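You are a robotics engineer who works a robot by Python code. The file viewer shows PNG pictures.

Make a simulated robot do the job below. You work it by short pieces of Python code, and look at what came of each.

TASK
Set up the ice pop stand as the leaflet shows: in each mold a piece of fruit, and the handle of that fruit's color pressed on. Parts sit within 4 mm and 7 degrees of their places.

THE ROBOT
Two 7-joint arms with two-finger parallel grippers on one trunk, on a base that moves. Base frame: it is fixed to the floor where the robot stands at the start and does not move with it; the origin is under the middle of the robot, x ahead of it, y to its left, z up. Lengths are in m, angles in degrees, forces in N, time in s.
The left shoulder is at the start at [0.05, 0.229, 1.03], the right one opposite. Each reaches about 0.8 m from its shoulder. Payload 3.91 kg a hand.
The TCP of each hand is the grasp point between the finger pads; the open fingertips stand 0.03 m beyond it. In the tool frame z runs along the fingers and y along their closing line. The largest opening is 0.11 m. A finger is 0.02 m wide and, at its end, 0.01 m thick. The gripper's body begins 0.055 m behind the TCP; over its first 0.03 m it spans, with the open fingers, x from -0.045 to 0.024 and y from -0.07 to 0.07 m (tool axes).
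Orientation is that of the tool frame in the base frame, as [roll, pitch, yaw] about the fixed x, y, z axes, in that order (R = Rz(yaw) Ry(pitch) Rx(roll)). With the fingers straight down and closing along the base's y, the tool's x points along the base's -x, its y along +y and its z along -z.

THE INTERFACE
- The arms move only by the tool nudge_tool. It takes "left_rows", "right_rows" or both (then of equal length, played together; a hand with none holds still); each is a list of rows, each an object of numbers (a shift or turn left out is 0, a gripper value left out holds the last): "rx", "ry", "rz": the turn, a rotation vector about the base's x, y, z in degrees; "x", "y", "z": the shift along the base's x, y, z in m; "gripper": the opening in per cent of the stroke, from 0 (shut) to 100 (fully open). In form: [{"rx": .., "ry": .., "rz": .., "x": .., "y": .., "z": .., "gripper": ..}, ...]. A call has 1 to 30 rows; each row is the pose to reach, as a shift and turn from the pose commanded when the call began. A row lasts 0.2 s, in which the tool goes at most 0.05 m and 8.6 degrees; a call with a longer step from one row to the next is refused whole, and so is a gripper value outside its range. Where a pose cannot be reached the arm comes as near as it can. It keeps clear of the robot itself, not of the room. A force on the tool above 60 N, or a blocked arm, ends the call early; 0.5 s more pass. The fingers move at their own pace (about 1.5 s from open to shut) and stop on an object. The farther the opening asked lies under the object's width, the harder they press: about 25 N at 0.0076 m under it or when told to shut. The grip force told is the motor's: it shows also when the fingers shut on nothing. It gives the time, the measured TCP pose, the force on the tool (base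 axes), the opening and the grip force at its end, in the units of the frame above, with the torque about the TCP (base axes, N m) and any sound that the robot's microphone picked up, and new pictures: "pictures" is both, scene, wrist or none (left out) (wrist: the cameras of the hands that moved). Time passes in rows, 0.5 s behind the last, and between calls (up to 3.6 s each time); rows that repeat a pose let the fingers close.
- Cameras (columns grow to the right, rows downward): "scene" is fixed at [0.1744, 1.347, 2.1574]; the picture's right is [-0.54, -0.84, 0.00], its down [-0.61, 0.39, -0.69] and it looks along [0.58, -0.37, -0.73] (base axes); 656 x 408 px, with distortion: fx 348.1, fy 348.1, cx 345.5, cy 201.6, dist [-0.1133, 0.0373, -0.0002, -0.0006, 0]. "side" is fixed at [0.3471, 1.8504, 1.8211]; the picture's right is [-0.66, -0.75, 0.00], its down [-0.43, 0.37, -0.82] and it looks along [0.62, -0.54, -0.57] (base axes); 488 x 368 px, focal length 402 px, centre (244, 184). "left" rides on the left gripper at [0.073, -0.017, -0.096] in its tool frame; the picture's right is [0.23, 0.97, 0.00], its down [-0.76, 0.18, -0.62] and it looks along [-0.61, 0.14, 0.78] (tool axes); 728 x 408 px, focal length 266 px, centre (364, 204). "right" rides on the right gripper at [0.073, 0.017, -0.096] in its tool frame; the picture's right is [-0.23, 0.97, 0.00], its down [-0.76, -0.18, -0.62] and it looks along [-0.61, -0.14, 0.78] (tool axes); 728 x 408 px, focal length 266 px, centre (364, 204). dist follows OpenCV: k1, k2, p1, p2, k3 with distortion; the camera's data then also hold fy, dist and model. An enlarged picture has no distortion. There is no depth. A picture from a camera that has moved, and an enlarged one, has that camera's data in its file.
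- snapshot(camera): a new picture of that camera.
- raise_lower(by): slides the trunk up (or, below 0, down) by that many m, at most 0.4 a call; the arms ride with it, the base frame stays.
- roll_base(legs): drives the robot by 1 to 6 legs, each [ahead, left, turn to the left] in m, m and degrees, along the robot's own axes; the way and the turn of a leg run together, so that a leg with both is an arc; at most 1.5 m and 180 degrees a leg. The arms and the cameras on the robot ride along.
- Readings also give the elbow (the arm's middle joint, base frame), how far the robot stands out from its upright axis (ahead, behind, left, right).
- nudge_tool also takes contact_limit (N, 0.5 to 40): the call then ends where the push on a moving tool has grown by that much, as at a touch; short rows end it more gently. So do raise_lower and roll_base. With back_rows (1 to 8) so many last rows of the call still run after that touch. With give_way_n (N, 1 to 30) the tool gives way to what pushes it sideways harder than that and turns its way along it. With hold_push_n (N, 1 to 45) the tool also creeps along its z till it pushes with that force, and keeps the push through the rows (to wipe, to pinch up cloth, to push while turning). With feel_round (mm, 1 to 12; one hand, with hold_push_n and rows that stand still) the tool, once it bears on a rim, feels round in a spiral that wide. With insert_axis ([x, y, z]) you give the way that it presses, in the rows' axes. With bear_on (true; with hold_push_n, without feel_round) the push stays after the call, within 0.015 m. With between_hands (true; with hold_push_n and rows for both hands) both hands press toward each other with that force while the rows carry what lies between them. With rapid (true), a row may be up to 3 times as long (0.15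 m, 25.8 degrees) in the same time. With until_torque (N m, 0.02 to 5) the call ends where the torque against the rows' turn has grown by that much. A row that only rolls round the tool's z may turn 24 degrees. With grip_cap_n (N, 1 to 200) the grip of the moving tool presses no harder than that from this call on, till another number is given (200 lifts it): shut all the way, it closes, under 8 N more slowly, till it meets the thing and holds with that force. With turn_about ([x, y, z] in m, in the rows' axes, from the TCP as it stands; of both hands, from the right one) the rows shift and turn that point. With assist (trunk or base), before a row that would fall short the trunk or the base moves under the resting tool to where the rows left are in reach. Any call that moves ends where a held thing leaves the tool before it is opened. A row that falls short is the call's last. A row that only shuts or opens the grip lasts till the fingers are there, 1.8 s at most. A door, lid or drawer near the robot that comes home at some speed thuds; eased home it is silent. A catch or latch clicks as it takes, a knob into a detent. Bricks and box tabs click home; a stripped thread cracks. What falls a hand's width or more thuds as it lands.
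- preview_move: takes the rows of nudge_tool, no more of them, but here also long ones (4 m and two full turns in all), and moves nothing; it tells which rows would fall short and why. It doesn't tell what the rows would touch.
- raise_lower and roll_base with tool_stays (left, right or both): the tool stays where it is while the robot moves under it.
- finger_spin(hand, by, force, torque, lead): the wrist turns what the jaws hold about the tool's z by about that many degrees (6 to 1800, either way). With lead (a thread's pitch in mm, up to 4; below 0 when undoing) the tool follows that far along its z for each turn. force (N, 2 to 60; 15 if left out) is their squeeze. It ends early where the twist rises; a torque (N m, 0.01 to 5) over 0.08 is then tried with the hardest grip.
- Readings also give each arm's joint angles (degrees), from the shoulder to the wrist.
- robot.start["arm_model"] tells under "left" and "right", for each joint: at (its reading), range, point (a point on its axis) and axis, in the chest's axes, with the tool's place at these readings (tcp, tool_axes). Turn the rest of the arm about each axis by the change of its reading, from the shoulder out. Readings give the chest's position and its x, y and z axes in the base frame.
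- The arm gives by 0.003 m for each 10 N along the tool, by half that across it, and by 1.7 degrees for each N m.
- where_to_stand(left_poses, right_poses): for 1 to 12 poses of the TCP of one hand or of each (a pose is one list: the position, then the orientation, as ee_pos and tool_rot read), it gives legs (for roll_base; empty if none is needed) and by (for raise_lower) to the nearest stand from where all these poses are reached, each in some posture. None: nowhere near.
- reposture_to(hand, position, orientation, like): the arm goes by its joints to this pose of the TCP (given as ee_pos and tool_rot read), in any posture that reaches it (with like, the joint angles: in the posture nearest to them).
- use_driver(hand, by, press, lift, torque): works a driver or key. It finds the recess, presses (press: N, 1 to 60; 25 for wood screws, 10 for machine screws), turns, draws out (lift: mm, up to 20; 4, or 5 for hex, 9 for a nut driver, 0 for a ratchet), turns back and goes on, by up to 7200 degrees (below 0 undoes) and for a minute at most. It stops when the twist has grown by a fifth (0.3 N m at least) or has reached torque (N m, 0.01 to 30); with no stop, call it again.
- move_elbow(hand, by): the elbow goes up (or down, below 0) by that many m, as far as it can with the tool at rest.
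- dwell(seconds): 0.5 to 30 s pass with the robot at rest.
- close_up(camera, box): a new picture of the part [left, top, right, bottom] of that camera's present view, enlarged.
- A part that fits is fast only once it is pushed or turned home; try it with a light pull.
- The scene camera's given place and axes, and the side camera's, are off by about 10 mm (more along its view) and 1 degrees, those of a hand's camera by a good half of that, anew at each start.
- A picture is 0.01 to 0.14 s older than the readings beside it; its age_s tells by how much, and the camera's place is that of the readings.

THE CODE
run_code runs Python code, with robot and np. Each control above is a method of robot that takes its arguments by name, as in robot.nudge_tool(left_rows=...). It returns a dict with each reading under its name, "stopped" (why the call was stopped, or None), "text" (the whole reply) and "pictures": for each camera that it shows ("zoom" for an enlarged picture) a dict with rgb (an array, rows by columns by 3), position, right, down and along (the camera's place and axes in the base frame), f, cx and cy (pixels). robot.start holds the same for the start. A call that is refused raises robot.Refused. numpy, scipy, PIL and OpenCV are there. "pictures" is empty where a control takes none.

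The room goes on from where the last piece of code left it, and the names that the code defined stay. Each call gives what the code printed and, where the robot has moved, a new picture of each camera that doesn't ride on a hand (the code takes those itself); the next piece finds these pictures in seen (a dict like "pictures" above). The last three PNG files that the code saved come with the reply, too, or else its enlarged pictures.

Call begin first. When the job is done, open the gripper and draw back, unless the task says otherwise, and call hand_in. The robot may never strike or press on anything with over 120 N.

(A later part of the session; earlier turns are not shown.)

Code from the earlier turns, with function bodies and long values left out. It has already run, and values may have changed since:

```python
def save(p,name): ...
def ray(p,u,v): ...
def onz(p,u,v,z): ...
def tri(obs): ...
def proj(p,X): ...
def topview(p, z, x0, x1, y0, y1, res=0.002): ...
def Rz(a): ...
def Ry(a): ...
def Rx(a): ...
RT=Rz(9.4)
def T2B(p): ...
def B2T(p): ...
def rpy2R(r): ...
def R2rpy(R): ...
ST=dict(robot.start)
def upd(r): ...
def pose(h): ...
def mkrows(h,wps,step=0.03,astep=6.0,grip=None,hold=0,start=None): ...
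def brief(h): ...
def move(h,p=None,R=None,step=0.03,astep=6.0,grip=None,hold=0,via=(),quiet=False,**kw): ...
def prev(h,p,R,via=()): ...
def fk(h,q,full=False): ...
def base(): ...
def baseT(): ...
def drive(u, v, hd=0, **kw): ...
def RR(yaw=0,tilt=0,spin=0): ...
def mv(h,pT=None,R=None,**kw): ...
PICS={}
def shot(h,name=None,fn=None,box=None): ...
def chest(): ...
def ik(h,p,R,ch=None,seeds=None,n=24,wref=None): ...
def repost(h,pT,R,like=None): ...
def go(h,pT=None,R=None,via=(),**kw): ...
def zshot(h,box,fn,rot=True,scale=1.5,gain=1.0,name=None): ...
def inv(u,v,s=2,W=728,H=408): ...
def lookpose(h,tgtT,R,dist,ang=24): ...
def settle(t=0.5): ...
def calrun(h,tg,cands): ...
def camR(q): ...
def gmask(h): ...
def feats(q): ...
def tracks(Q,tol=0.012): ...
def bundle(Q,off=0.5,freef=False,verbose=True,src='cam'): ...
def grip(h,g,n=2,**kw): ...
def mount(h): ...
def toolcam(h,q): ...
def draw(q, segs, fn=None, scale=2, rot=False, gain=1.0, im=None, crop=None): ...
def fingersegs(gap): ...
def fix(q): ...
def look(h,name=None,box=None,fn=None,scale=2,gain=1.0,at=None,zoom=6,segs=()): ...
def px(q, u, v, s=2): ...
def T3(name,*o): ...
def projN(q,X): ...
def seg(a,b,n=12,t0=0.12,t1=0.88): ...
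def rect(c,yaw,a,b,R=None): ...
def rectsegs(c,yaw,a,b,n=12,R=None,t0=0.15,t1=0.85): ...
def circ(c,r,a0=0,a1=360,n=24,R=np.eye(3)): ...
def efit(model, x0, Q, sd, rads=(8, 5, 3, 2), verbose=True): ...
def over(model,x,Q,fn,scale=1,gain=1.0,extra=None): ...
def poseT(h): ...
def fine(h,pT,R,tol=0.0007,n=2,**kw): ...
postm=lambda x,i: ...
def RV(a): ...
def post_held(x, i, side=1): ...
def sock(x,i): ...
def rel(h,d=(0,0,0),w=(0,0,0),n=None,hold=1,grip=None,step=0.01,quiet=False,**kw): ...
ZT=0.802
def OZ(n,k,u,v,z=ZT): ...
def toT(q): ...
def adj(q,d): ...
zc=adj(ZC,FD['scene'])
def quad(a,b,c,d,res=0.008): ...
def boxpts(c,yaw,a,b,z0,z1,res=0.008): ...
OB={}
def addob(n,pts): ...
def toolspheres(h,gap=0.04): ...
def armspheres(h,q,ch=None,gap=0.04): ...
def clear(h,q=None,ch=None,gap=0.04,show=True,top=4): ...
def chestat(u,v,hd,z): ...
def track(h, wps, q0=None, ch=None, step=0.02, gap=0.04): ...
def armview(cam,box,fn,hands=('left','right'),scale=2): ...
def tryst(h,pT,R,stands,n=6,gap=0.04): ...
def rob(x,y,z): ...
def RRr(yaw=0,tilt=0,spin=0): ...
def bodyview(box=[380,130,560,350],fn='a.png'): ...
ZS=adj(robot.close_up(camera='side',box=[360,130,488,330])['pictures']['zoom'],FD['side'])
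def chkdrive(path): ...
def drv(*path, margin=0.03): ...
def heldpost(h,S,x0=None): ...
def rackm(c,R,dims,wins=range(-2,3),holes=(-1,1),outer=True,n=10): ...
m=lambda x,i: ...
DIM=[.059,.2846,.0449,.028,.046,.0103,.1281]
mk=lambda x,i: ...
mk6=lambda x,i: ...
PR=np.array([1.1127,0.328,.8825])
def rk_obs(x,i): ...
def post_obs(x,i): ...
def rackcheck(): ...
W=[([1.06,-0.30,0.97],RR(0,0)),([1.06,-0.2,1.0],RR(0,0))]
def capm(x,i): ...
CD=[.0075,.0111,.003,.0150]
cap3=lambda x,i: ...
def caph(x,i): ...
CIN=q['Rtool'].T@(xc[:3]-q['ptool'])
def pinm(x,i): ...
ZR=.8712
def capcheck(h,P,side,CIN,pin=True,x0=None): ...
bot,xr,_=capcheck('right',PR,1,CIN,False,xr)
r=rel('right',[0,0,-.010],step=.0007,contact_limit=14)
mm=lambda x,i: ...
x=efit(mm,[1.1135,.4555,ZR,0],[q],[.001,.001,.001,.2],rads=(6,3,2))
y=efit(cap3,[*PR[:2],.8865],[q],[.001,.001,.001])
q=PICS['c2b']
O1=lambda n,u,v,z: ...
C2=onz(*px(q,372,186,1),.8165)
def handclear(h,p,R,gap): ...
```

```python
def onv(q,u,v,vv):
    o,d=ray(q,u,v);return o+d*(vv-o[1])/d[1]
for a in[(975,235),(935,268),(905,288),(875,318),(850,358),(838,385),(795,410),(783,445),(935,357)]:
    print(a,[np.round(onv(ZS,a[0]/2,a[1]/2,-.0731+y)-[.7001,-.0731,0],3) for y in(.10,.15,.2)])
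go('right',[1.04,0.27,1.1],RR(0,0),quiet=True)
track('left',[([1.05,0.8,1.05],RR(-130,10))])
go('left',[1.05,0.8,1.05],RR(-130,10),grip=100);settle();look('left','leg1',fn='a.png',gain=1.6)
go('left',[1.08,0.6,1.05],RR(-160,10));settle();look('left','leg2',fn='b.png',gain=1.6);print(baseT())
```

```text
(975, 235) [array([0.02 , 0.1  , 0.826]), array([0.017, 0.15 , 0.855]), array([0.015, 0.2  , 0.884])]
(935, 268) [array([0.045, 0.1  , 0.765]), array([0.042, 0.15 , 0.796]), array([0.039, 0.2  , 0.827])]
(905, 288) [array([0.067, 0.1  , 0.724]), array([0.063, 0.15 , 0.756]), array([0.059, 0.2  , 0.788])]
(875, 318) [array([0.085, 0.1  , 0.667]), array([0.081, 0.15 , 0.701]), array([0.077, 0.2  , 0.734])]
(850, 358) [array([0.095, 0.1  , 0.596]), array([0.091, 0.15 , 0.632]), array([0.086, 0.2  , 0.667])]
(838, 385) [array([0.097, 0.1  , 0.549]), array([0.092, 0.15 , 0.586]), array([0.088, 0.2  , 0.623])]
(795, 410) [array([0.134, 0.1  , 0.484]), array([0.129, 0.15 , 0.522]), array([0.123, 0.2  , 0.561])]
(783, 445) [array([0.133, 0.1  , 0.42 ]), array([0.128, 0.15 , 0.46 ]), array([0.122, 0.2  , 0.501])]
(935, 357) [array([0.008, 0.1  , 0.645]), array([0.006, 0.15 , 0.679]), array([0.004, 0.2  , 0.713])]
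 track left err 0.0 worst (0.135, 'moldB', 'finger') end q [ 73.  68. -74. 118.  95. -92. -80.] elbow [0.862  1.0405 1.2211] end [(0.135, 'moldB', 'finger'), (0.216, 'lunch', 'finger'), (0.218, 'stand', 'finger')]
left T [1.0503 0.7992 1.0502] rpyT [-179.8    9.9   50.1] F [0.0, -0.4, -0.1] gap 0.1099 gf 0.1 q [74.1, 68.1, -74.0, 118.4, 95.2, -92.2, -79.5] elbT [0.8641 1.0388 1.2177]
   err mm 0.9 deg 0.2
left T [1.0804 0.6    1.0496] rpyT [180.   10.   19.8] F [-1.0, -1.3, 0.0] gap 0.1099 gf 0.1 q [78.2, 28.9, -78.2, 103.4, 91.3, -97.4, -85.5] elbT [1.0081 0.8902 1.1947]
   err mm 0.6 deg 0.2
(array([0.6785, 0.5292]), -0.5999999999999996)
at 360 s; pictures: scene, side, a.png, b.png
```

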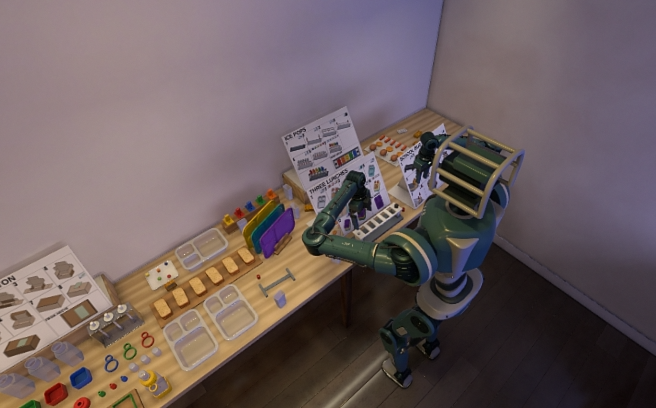

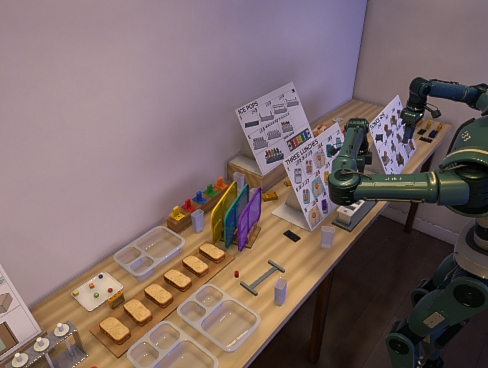

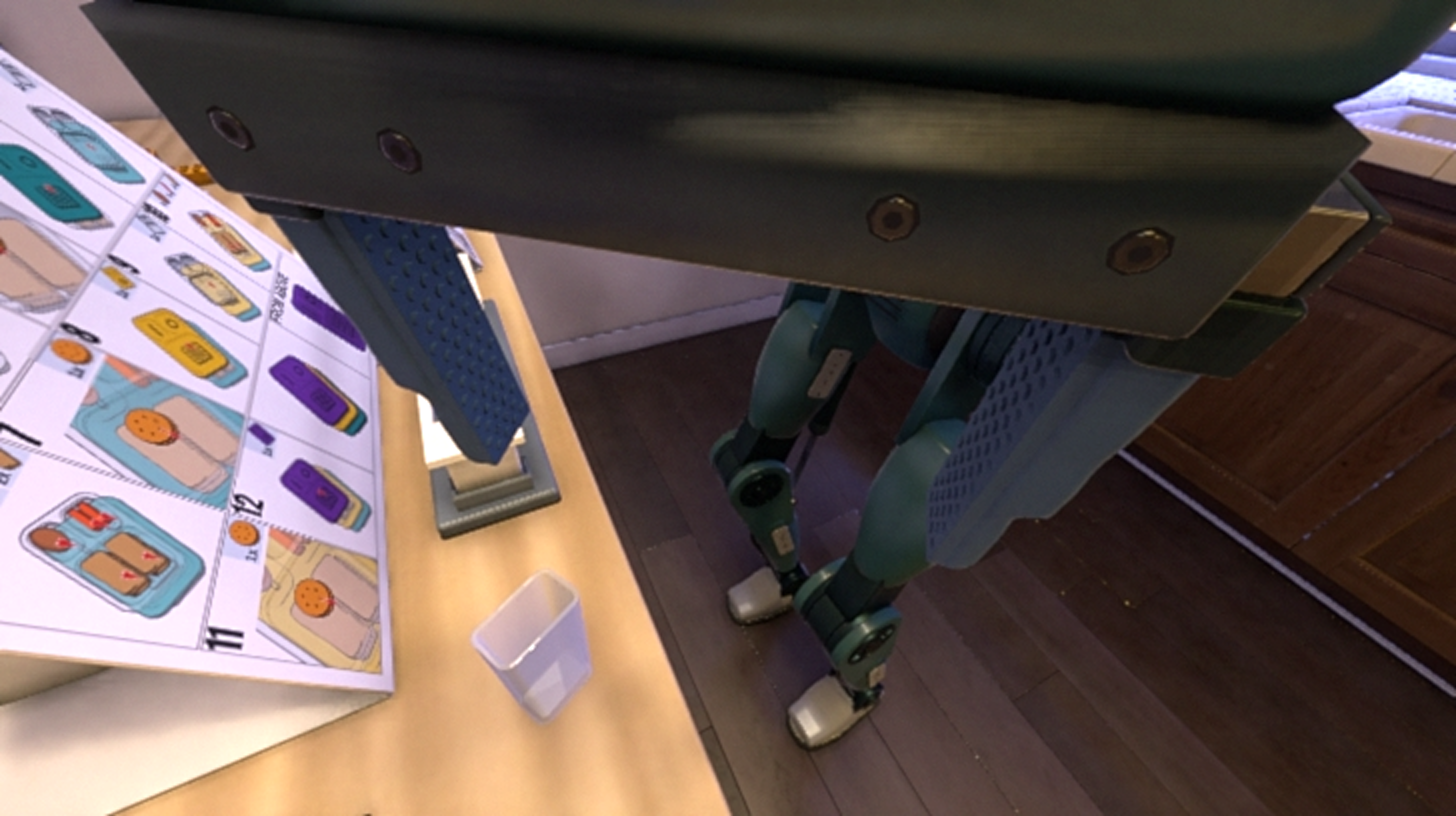

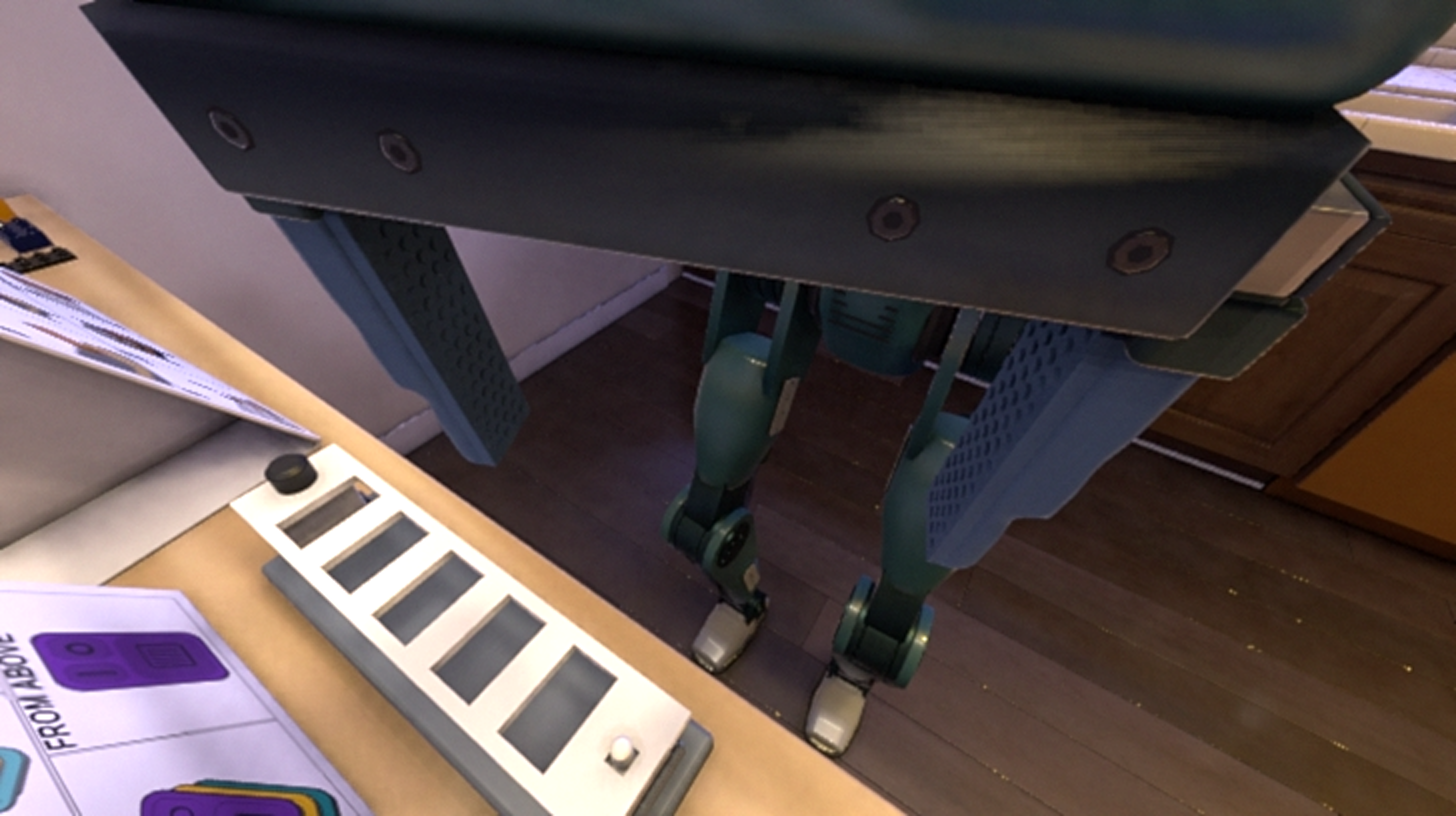

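```python
go('left',[1.04,0.8,1.1],RR(0,0),quiet=True)
addob('eggs',np.vstack([boxpts((1.573,.029),0,.042,.056,.8,.846),boxpts((1.494,.019),0,.042,.056,.8,.846),boxpts((1.42,.008),0,.042,.056,.8,.846)]))
def tiltgrasp(c,yaw,tilt,zlow,back=0.004):
    # TCP for a fingertip whose lowest corner is at zlow, with the thing's axis 'back' behind the tip's middle
    R=RR(yaw,tilt);Rt=RT.T@R;f=Rz(yaw)[:,0];t=np.radians(tilt)
    tip=np.r_[c[:2],zlow+.01*abs(np.sin(t))]+f*back
    return tip-Rt[:,2]*.03,R
for yaw,tilt in[(40,25),(45,22),(50,22),(45,26),(35,28)]:
    p,R=tiltgrasp(C2,yaw,tilt,.8045,.002);print(yaw,tilt,p,handclear('right',p,R,.038))
    tryst('right',p,R,[(.81,.15,50,1.257),(.81,.08,50,1.257),(.80,.12,62,1.257)],n=2,gap=.038)
```

```text
40 25 [1.6025 0.1173 0.8359] [(0.018, 'ice'), (0.027, 'eggs'), (0.038, 'wallB')]
(0.81, 0.15, 50, 1.257) 
     [ 27.  53. -20.  44.  67. -51. -20.] 42 [ 1.2712 -0.0348  1.0944] [(-0.021, 'bus', 'upper'), (0.018, 'ice', 'hand'), (0.027, 'eggs', 'hand')]
     [ 41.  62. -61.  44.  94. -40. -17.] 42 [ 1.2935 -0.0416  1.1408] [(0.018, 'ice', 'hand'), (0.027, 'eggs', 'hand'), (0.029, 'bus', 'upper')]
(0.81, 0.08, 50, 1.257) 
     [ 36.  44. -17.  40.  54. -54. -17.] 38 [ 1.2738 -0.0501  1.0827] [(-0.027, 'bus', 'upper'), (0.018, 'ice', 'hand'), (0.027, 'eggs', 'hand')]
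     [ 44.  52. -51.  40.  78. -45. -11.] 38 [ 1.2933 -0.0642  1.1184] [(0.009, 'bus', 'upper'), (0.018, 'ice', 'hand'), (0.027, 'eggs', 'hand')]
(0.8, 0.12, 62, 1.257) 
     [ 10.  46.  28.  49.  44. -62. -28.] 47 [ 1.2522 -0.0043  1.0533] [(-0.044, 'bus', 'upper'), (0.018, 'ice', 'hand'), (0.027, 'eggs', 'hand')]
     [ 26.  74. -59.  49. 111. -32. -19.] 47 [ 1.3098 -0.0353  1.1716] [(0.018, 'ice', 'hand'), (0.027, 'eggs', 'hand'), (0.038, 'wallB', 'hand')]
45 22 [1.6042 0.1176 0.8361] [(0.018, 'ice'), (0.03, 'wallB'), (0.032, 'eggs')]
(0.81, 0.15, 50, 1.257) 
     [ 33.  52. -23.  38.  69. -55. -29.] 36 [ 1.2794 -0.0178  1.1006] [(-0.009, 'bus', 'upper'), (0.018, 'ice', 'hand'), (0.03, 'wallB', 'hand')]
     [ 42.  58. -55.  38.  93. -47. -27.] 36 [ 1.2946 -0.0252  1.1331] [(0.018, 'ice', 'hand'), (0.023, 'bus', 'upper'), (0.03, 'wallB', 'hand')]
(0.81, 0.08, 50, 1.257) 
     [ 42.  44. -27.  32.  62. -55. -25.] 30 [ 1.2858 -0.0363  1.1006] [(-0.007, 'bus', 'upper'), (0.018, 'ice', 'hand'), (0.03, 'wallB', 'hand')]
     [ 46.  48. -47.  32.  77. -50. -23.] 30 [ 1.2945 -0.0429  1.1169] [(0.009, 'bus', 'upper'), (0.018, 'ice', 'hand'), (0.03, 'wallB', 'hand')]
(0.8, 0.12, 62, 1.257) 
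     [ 11.  52.  14.  43.  57. -60. -31.] 41 [ 1.2715 -0.0109  1.0795] [(-0.027, 'bus', 'upper'), (0.018, 'ice', 'hand'), (0.03, 'wallB', 'hand')]
     [ 28.  72. -58.  43. 112. -39. -28.] 41 [ 1.3107 -0.0241  1.1635] [(0.018, 'ice', 'hand'), (0.03, 'wallB', 'hand'), (0.032, 'eggs', 'hand')]
50 22 [1.6048 0.1171 0.8361] [(0.022, 'ice'), (0.026, 'wallB'), (0.032, 'eggs')]
(0.81, 0.15, 50, 1.257) 
     [ 37.  54. -35.  34.  81. -53. -36.] 32 [ 1.2876 -0.0163  1.1145] [(0.006, 'bus', 'upper'), (0.022, 'ice', 'hand'), (0.026, 'wallB', 'hand')]
     [ 43.  57. -54.  34.  95. -49. -36.] 32 [ 1.2953 -0.0188  1.1314] [(0.022, 'bus', 'upper'), (0.022, 'ice', 'hand'), (0.026, 'wallB', 'hand')]
(0.81, 0.08, 50, 1.257) 
     [ 45.  45. -32.  28.  69. -54. -33.] 26 [ 1.2902 -0.0318  1.1082] [(0.001, 'bus', 'upper'), (0.022, 'ice', 'hand'), (0.026, 'wallB', 'hand')]
     [ 47.  47. -45.  28.  79. -52. -32.] 26 [ 1.2947 -0.0353  1.1169] [(0.009, 'bus', 'upper'), (0.022, 'ice', 'hand'), (0.026, 'wallB', 'hand')]
(0.8, 0.12, 62, 1.257) 
     [ 12.  58.  -1.  40.  73. -56. -36.] 38 [ 1.2839 -0.0191  1.1019] [(-0.005, 'bus', 'upper'), (0.022, 'ice', 'hand'), (0.026, 'wallB', 'hand')]
     [ 27.  70. -53.  40. 112. -42. -36.] 38 [ 1.3089 -0.0216  1.1563] [(0.022, 'ice', 'hand'), (0.026, 'wallB', 'hand'), (0.032, 'eggs', 'hand')]
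45 26 [1.6028 0.1163 0.8358] [(0.023, 'ice'), (0.024, 'eggs'), (0.035, 'wallB')]
(0.81, 0.15, 50, 1.257) 
     [ 28.  53. -20.  42.  71. -51. -29.] 40 [ 1.2719 -0.0346  1.0955] [(-0.02, 'bus', 'upper'), (0.023, 'ice', 'hand'), (0.024, 'eggs', 'hand')]
     [ 37.  60. -51.  42.  94. -42. -27.] 40 [ 1.289  -0.0422  1.131 ] [(0.018, 'bus', 'upper'), (0.023, 'ice', 'hand'), (0.024, 'eggs', 'hand')]
(0.81, 0.08, 50, 1.257) 
     [ 37.  46. -25.  38.  64. -51. -23.] 36 [ 1.2796 -0.0571  1.0925] [(-0.017, 'bus', 'upper'), (0.023, 'ice', 'hand'), (0.024, 'eggs', 'hand')]
     [ 43.  52. -48.  38.  81. -45. -20.] 36 [ 1.292  -0.0649  1.116 ] [(0.007, 'bus', 'upper'), (0.023, 'ice', 'hand'), (0.024, 'eggs', 'hand')]
(0.8, 0.12, 62, 1.257) 
     [  5.  56.   9.  47.  68. -53. -29.] 45 [ 1.2693 -0.0345  1.0872] [(-0.027, 'bus', 'upper'), (0.023, 'ice', 'hand'), (0.024, 'eggs', 'hand')]
     [ 23.  74. -56.  47. 116. -33. -30.] 45 [ 1.3081 -0.0368  1.1675] [(0.023, 'ice', 'hand'), (0.024, 'eggs', 'hand'), (0.035, 'wallB', 'hand')]
35 28 [1.6008 0.1172 0.8357] [(0.017, 'ice'), (0.023, 'eggs'), (0.047, 'wallB')]
(0.81, 0.15, 50, 1.257) 
     [ 21.  46.  -0.  50.  51. -54. -16.] 48 [ 1.2498 -0.0313  1.0639] [(-0.053, 'bus', 'upper'), (0.017, 'ice', 'hand'), (0.023, 'eggs', 'hand')]
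     [ 39.  64. -62.  50.  90. -34.  -6.] 48 [ 1.291  -0.0541  1.1444] [(0.017, 'ice', 'hand'), (0.023, 'eggs', 'hand'), (0.03, 'bus', 'upper')]
(0.81, 0.08, 50, 1.257) 
     [ 31.  45. -17.  46.  51. -51.  -7.] 44 [ 1.2668 -0.0648  1.075 ] [(-0.037, 'bus', 'upper'), (0.017, 'ice', 'hand'), (0.023, 'eggs', 'hand')]
     [ 42.  54. -54.  46.  75. -40.   1.] 44 [ 1.2922 -0.0792  1.1208] [(0.01, 'bus', 'upper'), (0.017, 'ice', 'hand'), (0.023, 'eggs', 'hand')]
(0.8, 0.12, 62, 1.257) 
     [  8.  42.  33.  54.  39. -61. -23.] 52 [ 1.2374 -0.0038  1.0379] [(-0.049, 'bus', 'upper'), (0.017, 'ice', 'hand'), (0.023, 'eggs', 'hand')]
     [ 24.  77. -62.  54. 107. -25.  -7.] 52 [ 1.3096 -0.0427  1.1794] [(0.017, 'ice', 'hand'), (0.023, 'eggs', 'hand'), (0.047, 'wallB', 'hand')]
at 366 s; pictures: scene, side
```

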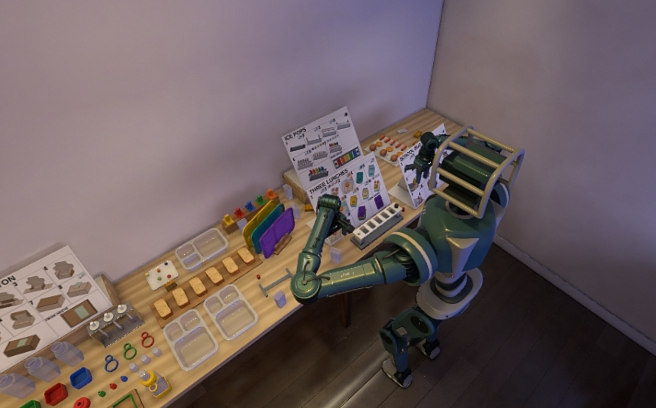

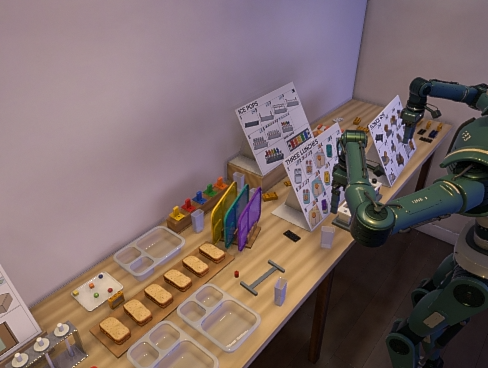

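```python
go('left',rob(.33,.28,1.1),RRr(0,0),quiet=True)
go('right',rob(.40,-.33,1.22),RRr(0,18),grip=35)
drv((0.68,0.15,0),(0.68,0.15,64),(0.78,0.12,64))
drv((0.803,0.12,64))
pc,Rc=tiltgrasp(C2,47,24,.8045,.002);zc=(RT.T@Rc)[:,2]
W=[([1.42,0.03,1.19],RR(47,20)),([1.5,0.03,1.05],Rc),(pc-zc*.08,Rc),(pc,Rc)]
track('right',W,gap=.038);print(prev('right',T2B(W[-1][0]),W[-1][1],[(T2B(a),b) for a,b in W[:-1]]))
ZC=bodyview([380,130,560,350])
```

```text
right T [1.0786 0.1926 1.2213] rpyT [180.   17.9 179.2] F [-0.2, -0.2, 0.7] gap 0.0384 gf 0.2 q [83.3, 72.3, -51.0, 118.5, 90.8, -107.0, 44.1] elbT [0.8317 0.0114 1.2517]
   err mm 4.5 deg 0.2
drive worst (0.122, 'bus', 'upper', 'right')
baseT (array([0.68  , 0.1543]), 0.1999999999999993) stands [0.426, 0.295, 0.584, 0.589] chest z 1.2512
baseT (array([0.6805, 0.1542]), 64.6) stands [0.426, 0.295, 0.584, 0.588] chest z 1.2507
baseT (array([0.7773, 0.1194]), 64.19999999999999) stands [0.426, 0.295, 0.583, 0.59] chest z 1.2526
drive worst (0.125, 'bus', 'upper', 'right')
STOPPED: stopped in leg 1: the robot was blocked (the scanner: something stands in the base's way); the commanded pose is now the measured one
baseT (array([0.79  , 0.1173]), 64.0) stands [0.426, 0.295, 0.584, 0.589] chest z 1.2513
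Traceback (most recent call last):
  File "code75", line 5, in <module>
    drv((0.803,0.12,64))
    ~~~^^^^^^^^^^^^^^^^^
  File "code48", line 20, in drv
    if r is not None and r['stopped']: raise Exception('stopped')
                                       ^^^^^^^^^^^^^^^^^^^^^^^^^^
Exception: stopped
at 380 s; pictures: scene, side
```

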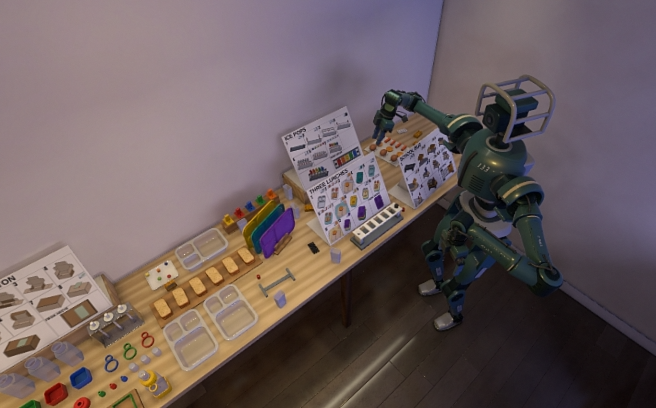

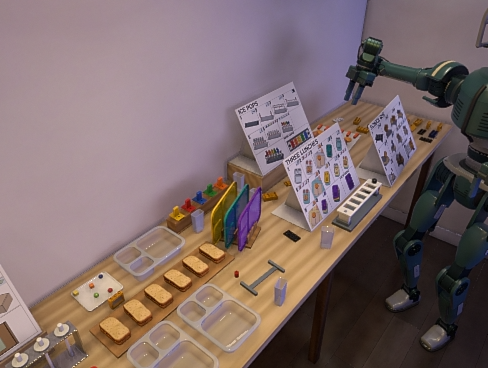

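```python
pc,Rc=tiltgrasp(C2,45,26,.8045,.002);zc=(RT.T@Rc)[:,2];print(handclear('right',pc,Rc,.038))
W=[([1.42,0.03,1.19],RR(45,20)),([1.5,0.03,1.05],Rc),(pc-zc*.08,Rc),(pc,Rc)]
track('right',W,gap=.038);print(prev('right',T2B(W[-1][0]),W[-1][1],[(T2B(a),b) for a,b in W[:-1]]))
for q0 in ik('right',T2B(pc),Rc,seeds=[np.array([25,75,a,45,110,-35,-25.]) for a in(-50,-70,-90)],n=0): print(np.round(q0[0]),q0[2],clear('right',q0[0],None,.038,False)[:5])
ZC=bodyview([380,130,560,350]);brief('right')
```

```text
[(0.023, 'ice'), (0.024, 'eggs'), (0.035, 'wallB')]
 track right err 0.0 worst (0.023, 'ice', 'hand') end q [  63.   75. -123.   44.  164.  -27.  -51.] elbow [1.3179 0.0061 1.1982] end [(0.023, 'ice', 'hand'), (0.024, 'eggs', 'hand'), (0.035, 'wallB', 'hand')]
every row is in reach
[ 17.  74. -46.  44. 116. -35. -32.] [ 1.2993 -0.0286  1.1587] [(0.023, 'ice', 'hand'), (0.024, 'eggs', 'hand'), (0.035, 'wallB', 'hand'), (0.045, 'bus', 'upper'), (0.24, 'lunch', 'fore')]
[ 11.  72. -35.  44. 109. -38. -31.] [ 1.2947 -0.0321  1.1491] [(0.023, 'ice', 'hand'), (0.024, 'eggs', 'hand'), (0.035, 'wallB', 'hand'), (0.036, 'bus', 'upper'), (0.241, 'lunch', 'fore')]
[  7.  70. -25.  44. 101. -40. -30.] [ 1.29   -0.0344  1.1388] [(0.023, 'ice', 'hand'), (0.024, 'eggs', 'hand'), (0.026, 'bus', 'upper'), (0.035, 'wallB', 'hand'), (0.241, 'lunch', 'fore')]
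right T [1.2675 0.3314 1.2203] rpyT [ 180.    17.8 -116.3] F [0.3, -0.1, 0.5] gap 0.0384 gf 0.1 q [83.3, 72.3, -51.1, 118.6, 90.7, -107.0, 44.2] elbT [1.3271 0.0322 1.2511]
at 380 s; pictures: scene, side, a.png
```

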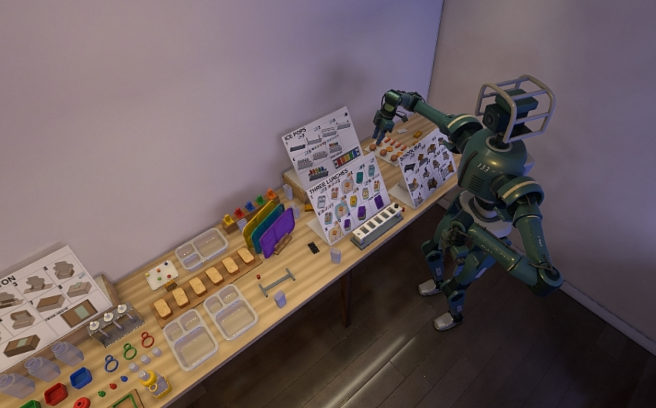

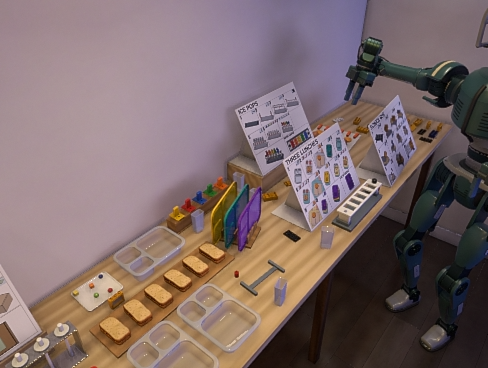

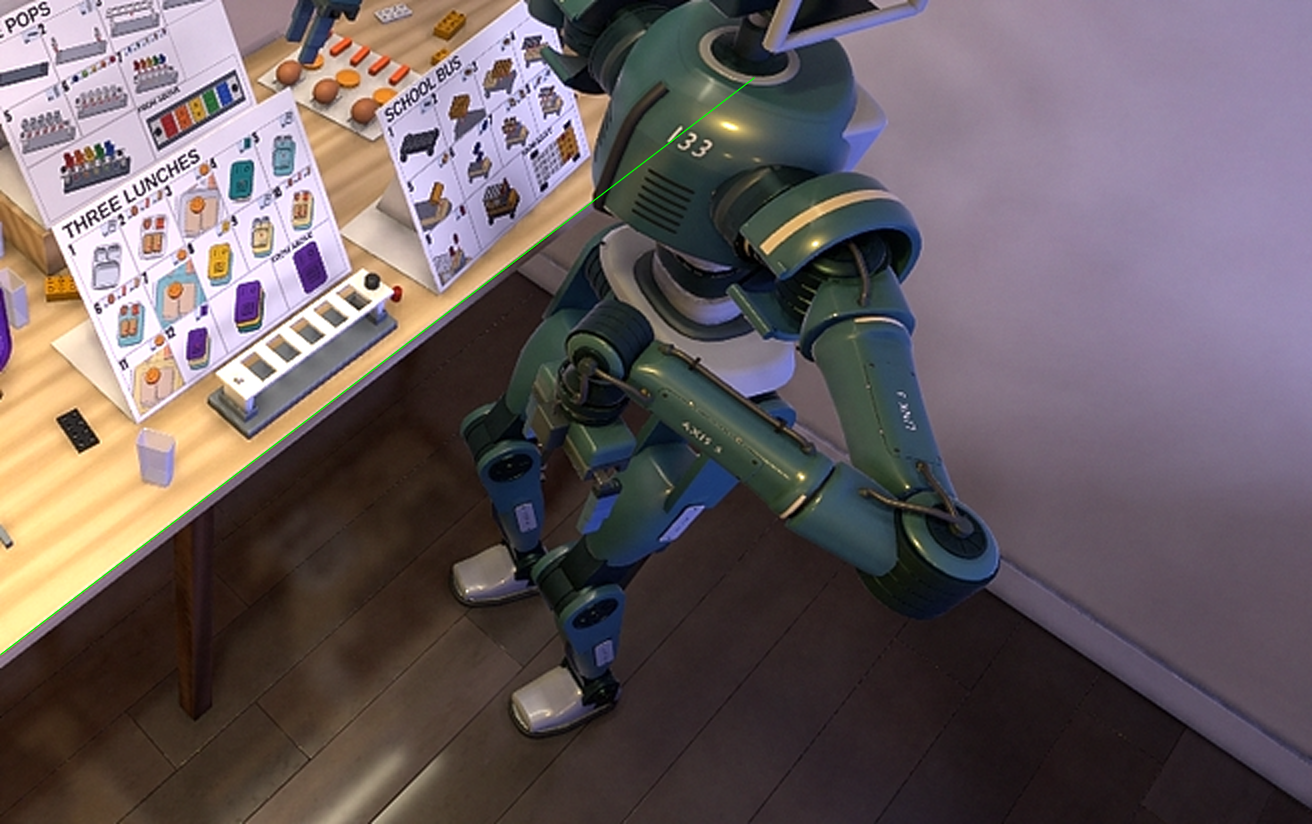

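```python
def stage(h,W,gap=.038,minc=0.02,**kw):
    for p,R in W:
        r=go(h,p,R,step=.02,**kw);c=clear(h,gap=gap,top=5);print('  chest z',ST['chest position'][2])
        if r['stopped'] or c[0][0]<minc: raise Exception('check')
stage('right',[W[0],W[1],(pc-zc*.13,Rc),W[2]])
settle();q=look('right','c2c',at=C2,zoom=3.5,fn='a.png',segs=[(s,(0,255,0)) for s in cap3(C2,0)],gain=1.4)
```

```text
right T [1.4188 0.0289 1.1906] rpyT [ 179.8   20.1 -134.8] F [0.2, -0.3, -0.1] gap 0.0384 gf 0.1 q [86.1, 129.3, -67.1, 110.1, 99.2, -87.6, 1.5] elbT [ 1.163  -0.2127  1.2734]
   err mm 1.8 deg 0.3
right clear [(0.166, 'bus', 'upper'), (0.212, 'wallB', 'hand'), (0.239, 'ice', 'finger'), (0.248, 'lunch', 'finger'), (0.313, 'eggs', 'finger')]
  chest z 1.2543
right T [1.5014 0.0328 1.0509] rpyT [-179.5   25.8 -135. ] F [0.2, -0.4, 0.6] gap 0.0384 gf 0.1 q [88.7, 123.2, -93.5, 97.3, 93.1, -59.6, -7.8] elbT [ 1.1949 -0.1945  1.2463]
   err mm 3.3 deg 0.5
right clear [(0.114, 'bus', 'fore'), (0.136, 'wallB', 'hand'), (0.142, 'ice', 'finger'), (0.174, 'eggs', 'finger'), (0.236, 'lunch', 'hand')]
  chest z 1.2432
right T [1.5613 0.0748 0.9535] rpyT [ 179.7   26.2 -135.3] F [-0.3, 0.0, 0.3] gap 0.0384 gf 0.1 q [90.8, 105.4, -113.4, 77.4, 101.8, -42.2, -13.8] elbT [ 1.2621 -0.1286  1.2341]
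   err mm 1.9 deg 0.4
right clear [(0.076, 'eggs', 'finger'), (0.076, 'wallB', 'hand'), (0.077, 'ice', 'hand'), (0.102, 'bus', 'fore'), (0.233, 'lunch', 'hand')]
  chest z 1.2432
right T [1.5799 0.0891 0.9045] rpyT [ 179.9   26.3 -135.1] F [0.4, -0.1, -0.6] gap 0.0384 gf 0.1 q [90.4, 95.4, -125.9, 67.2, 117.0, -32.5, -22.0] elbT [ 1.2903 -0.0871  1.2314]
   err mm 4.4 deg 0.3
right clear [(0.035, 'eggs', 'finger'), (0.054, 'ice', 'hand'), (0.058, 'wallB', 'hand'), (0.105, 'bus', 'upper'), (0.243, 'lunch', 'hand')]
  chest z 1.2432
at 389 s; pictures: scene, side, a.png
```

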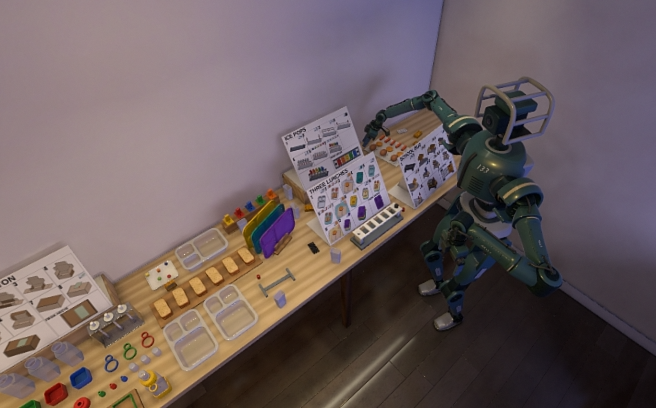

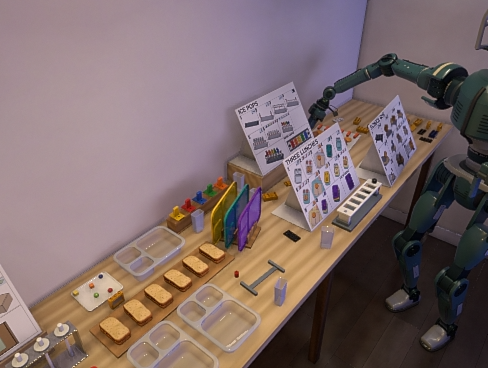

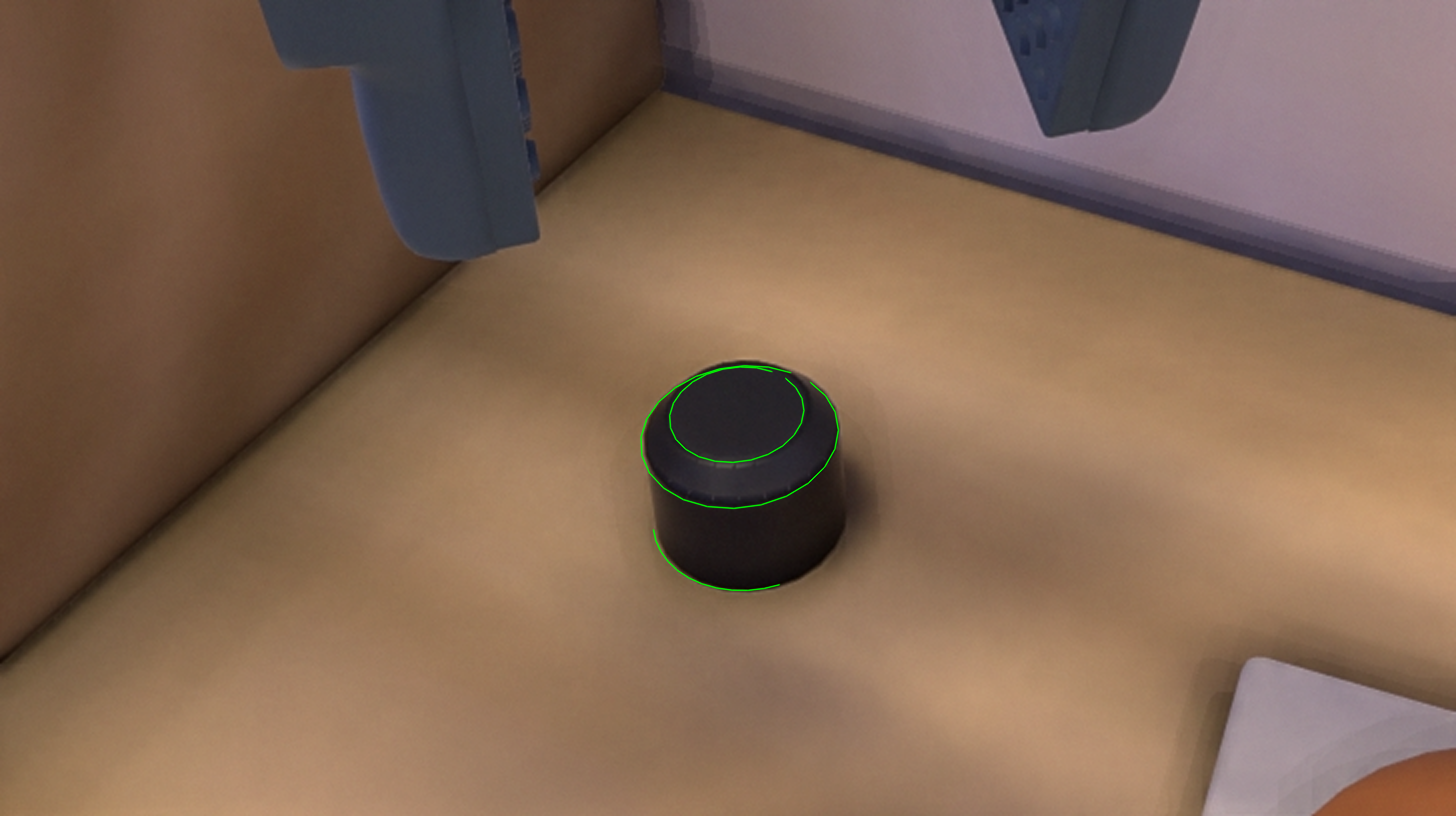

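```python
def capy(yaw):
    def m(x,i):
        c=np.array(x[:3]);return [circ(c,CD[0],0,345,24),circ(c-[0,0,CD[2]],CD[1],yaw+60,yaw+300,20),circ(c-[0,0,.0155],CD[1],yaw+110,yaw+250,16)]
    return m
stage('right',[(pc-zc*.03+[0,0,.005],Rc)],hold=2);settle()
q=look('right','c2d',at=C2,zoom=3.5)
x=efit(capy(45),C2+[0,0,.0005],[q],[.002,.002,.0005]);print(q['ptool'],R2rpy(q['Rtool']))
pc,Rc=tiltgrasp(x,45,26,.8045,.002)
rel('right',pc-q['ptool'],step=.005,hold=2,contact_limit=4);clear('right',gap=.038,top=5)
settle();q=look('right','c2e',at=C2,zoom=3.5,fn='a.png',gain=1.4)
x=efit(capy(45),x,[q],[.002,.002,.0005]);print(q['Rtool'].T@(x-q['ptool']),q['ptool'],pc)
```

```text
right T [1.5907 0.1089 0.8692] rpyT [-179.8   25.8 -134.5] F [0.1, 0.5, -0.3] gap 0.0384 gf 0.1 q [82.6, 85.4, -130.2, 57.9, 137.5, -27.3, -33.6] elbT [ 1.3121 -0.0374  1.2224]
   err mm 3.6 deg 0.5
right clear [(0.034, 'eggs', 'finger'), (0.041, 'ice', 'finger'), (0.045, 'wallB', 'hand'), (0.099, 'bus', 'upper'), (0.247, 'lunch', 'fore')]
  chest z 1.241
fit [1.6091 0.1232 0.8172] med res px 0.82 n 50
[1.5917 0.1082 0.8692] [np.float64(-179.5941258293366), np.float64(25.83945125418699), np.float64(-134.5191588845382)]
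right [1.6025 0.1156 0.836 ] [-179.7   25.8 -134.4] F_T [ 0.3 -0.2  0.1] M_T [0.02 0.04 0.  ] gap 0.0384
right clear [(0.023, 'ice', 'hand'), (0.025, 'eggs', 'hand'), (0.036, 'wallB', 'hand'), (0.078, 'bus', 'upper'), (0.233, 'lunch', 'fore')]
fit [1.6107 0.1244 0.8177] med res px 0.63 n 52
[-0.0028 -0.0001  0.0217] [1.6022 0.1161 0.836 ] [1.6012 0.1153 0.8358]
at 394 s; pictures: scene, side, a.png
```

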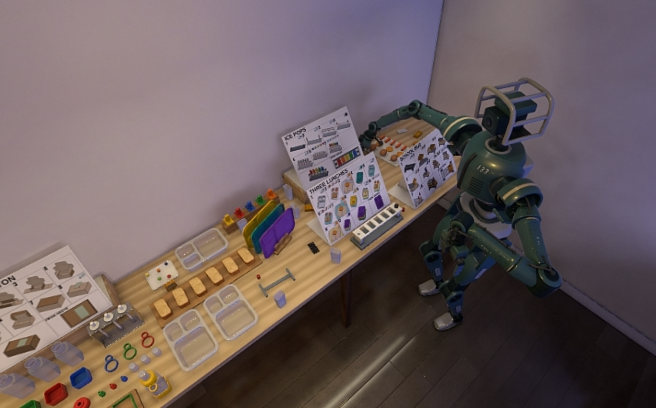

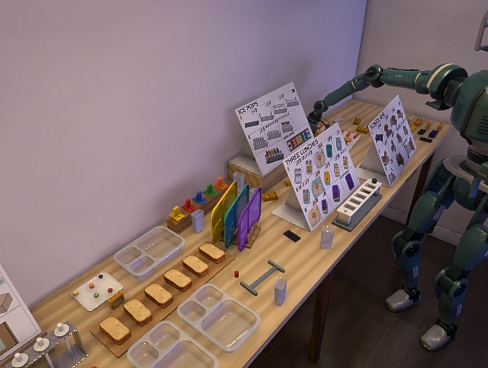

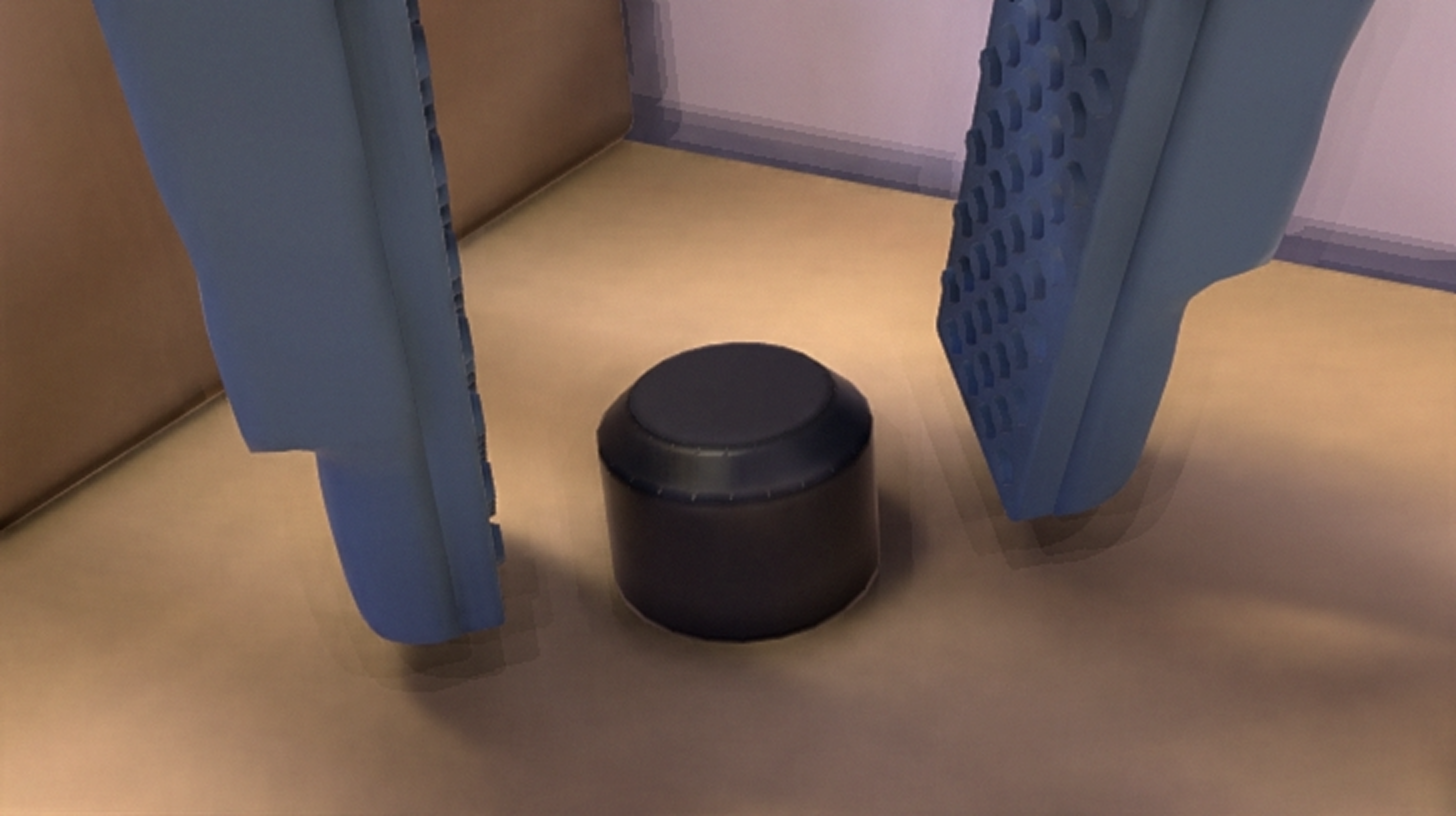

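```python
rel('right',[.0016,.0016,-.0007],step=.001,hold=2,contact_limit=4)
grip('right',0,n=3,grip_cap_n=30)
settle();q=look('right','c2f',at=C2,zoom=3.5)
def capt(x,i,yaw=45):
    c=np.array(x[:3]);R=RV([x[3],x[4],0]);Z=R[:,2]
    return [circ(c,CD[0],0,345,24,R),circ(c-Z*.0032,CD[1],yaw+125,yaw+245,16,R),circ(c-Z*.016,CD[1],yaw+125,yaw+245,16,R)]
xc=efit(capt,[*x,0,0],[q],[.002,.002,.001,1,1]);draw(q,[(s,(0,255,0)) for s in capt(xc,0)],'a.png',2,True,1.4)
CIN2=q['Rtool'].T@(xc[:3]-q['ptool']);CAX2=q['Rtool'].T@RV([xc[3],xc[4],0])[:,2];print(CIN2,CAX2)
rel('right',[-.008,-.008,.035],step=.008)
stage('right',[(pc-zc*.08+[0,0,.01],Rc),(pc-zc*.13,Rc),W[1],W[0]],gap=.022,quiet=True)
go('right',rob(.40,-.33,1.22),RRr(0,26));clear('right')
```

```text
right [1.6047 0.1174 0.8359] [-179.7   25.8 -134.5] F_T [-0.5 -0.2  0.2] M_T [ 0.02 -0.06 -0.02] gap 0.0384
right gap 0.0205 gf 24.7 F [0.1, 0.1, -0.1]
fit [ 1.612   0.1241  0.817   1.4244 -0.6404] med res px 0.28 n 49
[-0.0009 -0.      0.0212] [-0.4124 -0.0153 -0.9109]
right [1.5951 0.1084 0.8708] [-179.7   25.8 -134.5] F_T [-0.2  0.3  0.8] M_T [0.01 0.02 0.06] gap 0.0205
right clear [(0.049, 'eggs', 'finger'), (0.053, 'ice', 'hand'), (0.061, 'wallB', 'hand'), (0.116, 'bus', 'upper'), (0.237, 'lunch', 'hand')]
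  chest z 1.2423
right clear [(0.076, 'eggs', 'finger'), (0.076, 'ice', 'hand'), (0.076, 'wallB', 'hand'), (0.125, 'bus', 'fore'), (0.232, 'lunch', 'hand')]
  chest z 1.2423
right clear [(0.138, 'wallB', 'hand'), (0.142, 'bus', 'hand'), (0.147, 'ice', 'finger'), (0.173, 'eggs', 'finger'), (0.236, 'lunch', 'hand')]
  chest z 1.2423
right clear [(0.188, 'bus', 'hand'), (0.213, 'wallB', 'hand'), (0.238, 'ice', 'finger'), (0.252, 'lunch', 'finger'), (0.312, 'eggs', 'finger')]
  chest z 1.2406
right T [1.2626 0.3306 1.2193] rpyT [ 179.8   26.2 -116.1] F [-0.5, 0.0, -0.7] gap 0.0205 gf 25.1 q [2.9, 121.3, 13.0, 124.0, 108.2, -63.7, 39.7] elbT [ 1.2612 -0.0404  1.4077]
   err mm 1.8 deg 0.3
right clear [(0.129, 'lunch', 'finger'), (0.171, 'bus', 'finger'), (0.31, 'ice', 'finger'), (0.317, 'stand', 'finger')]
at 407 s; pictures: scene, side, a.png
```

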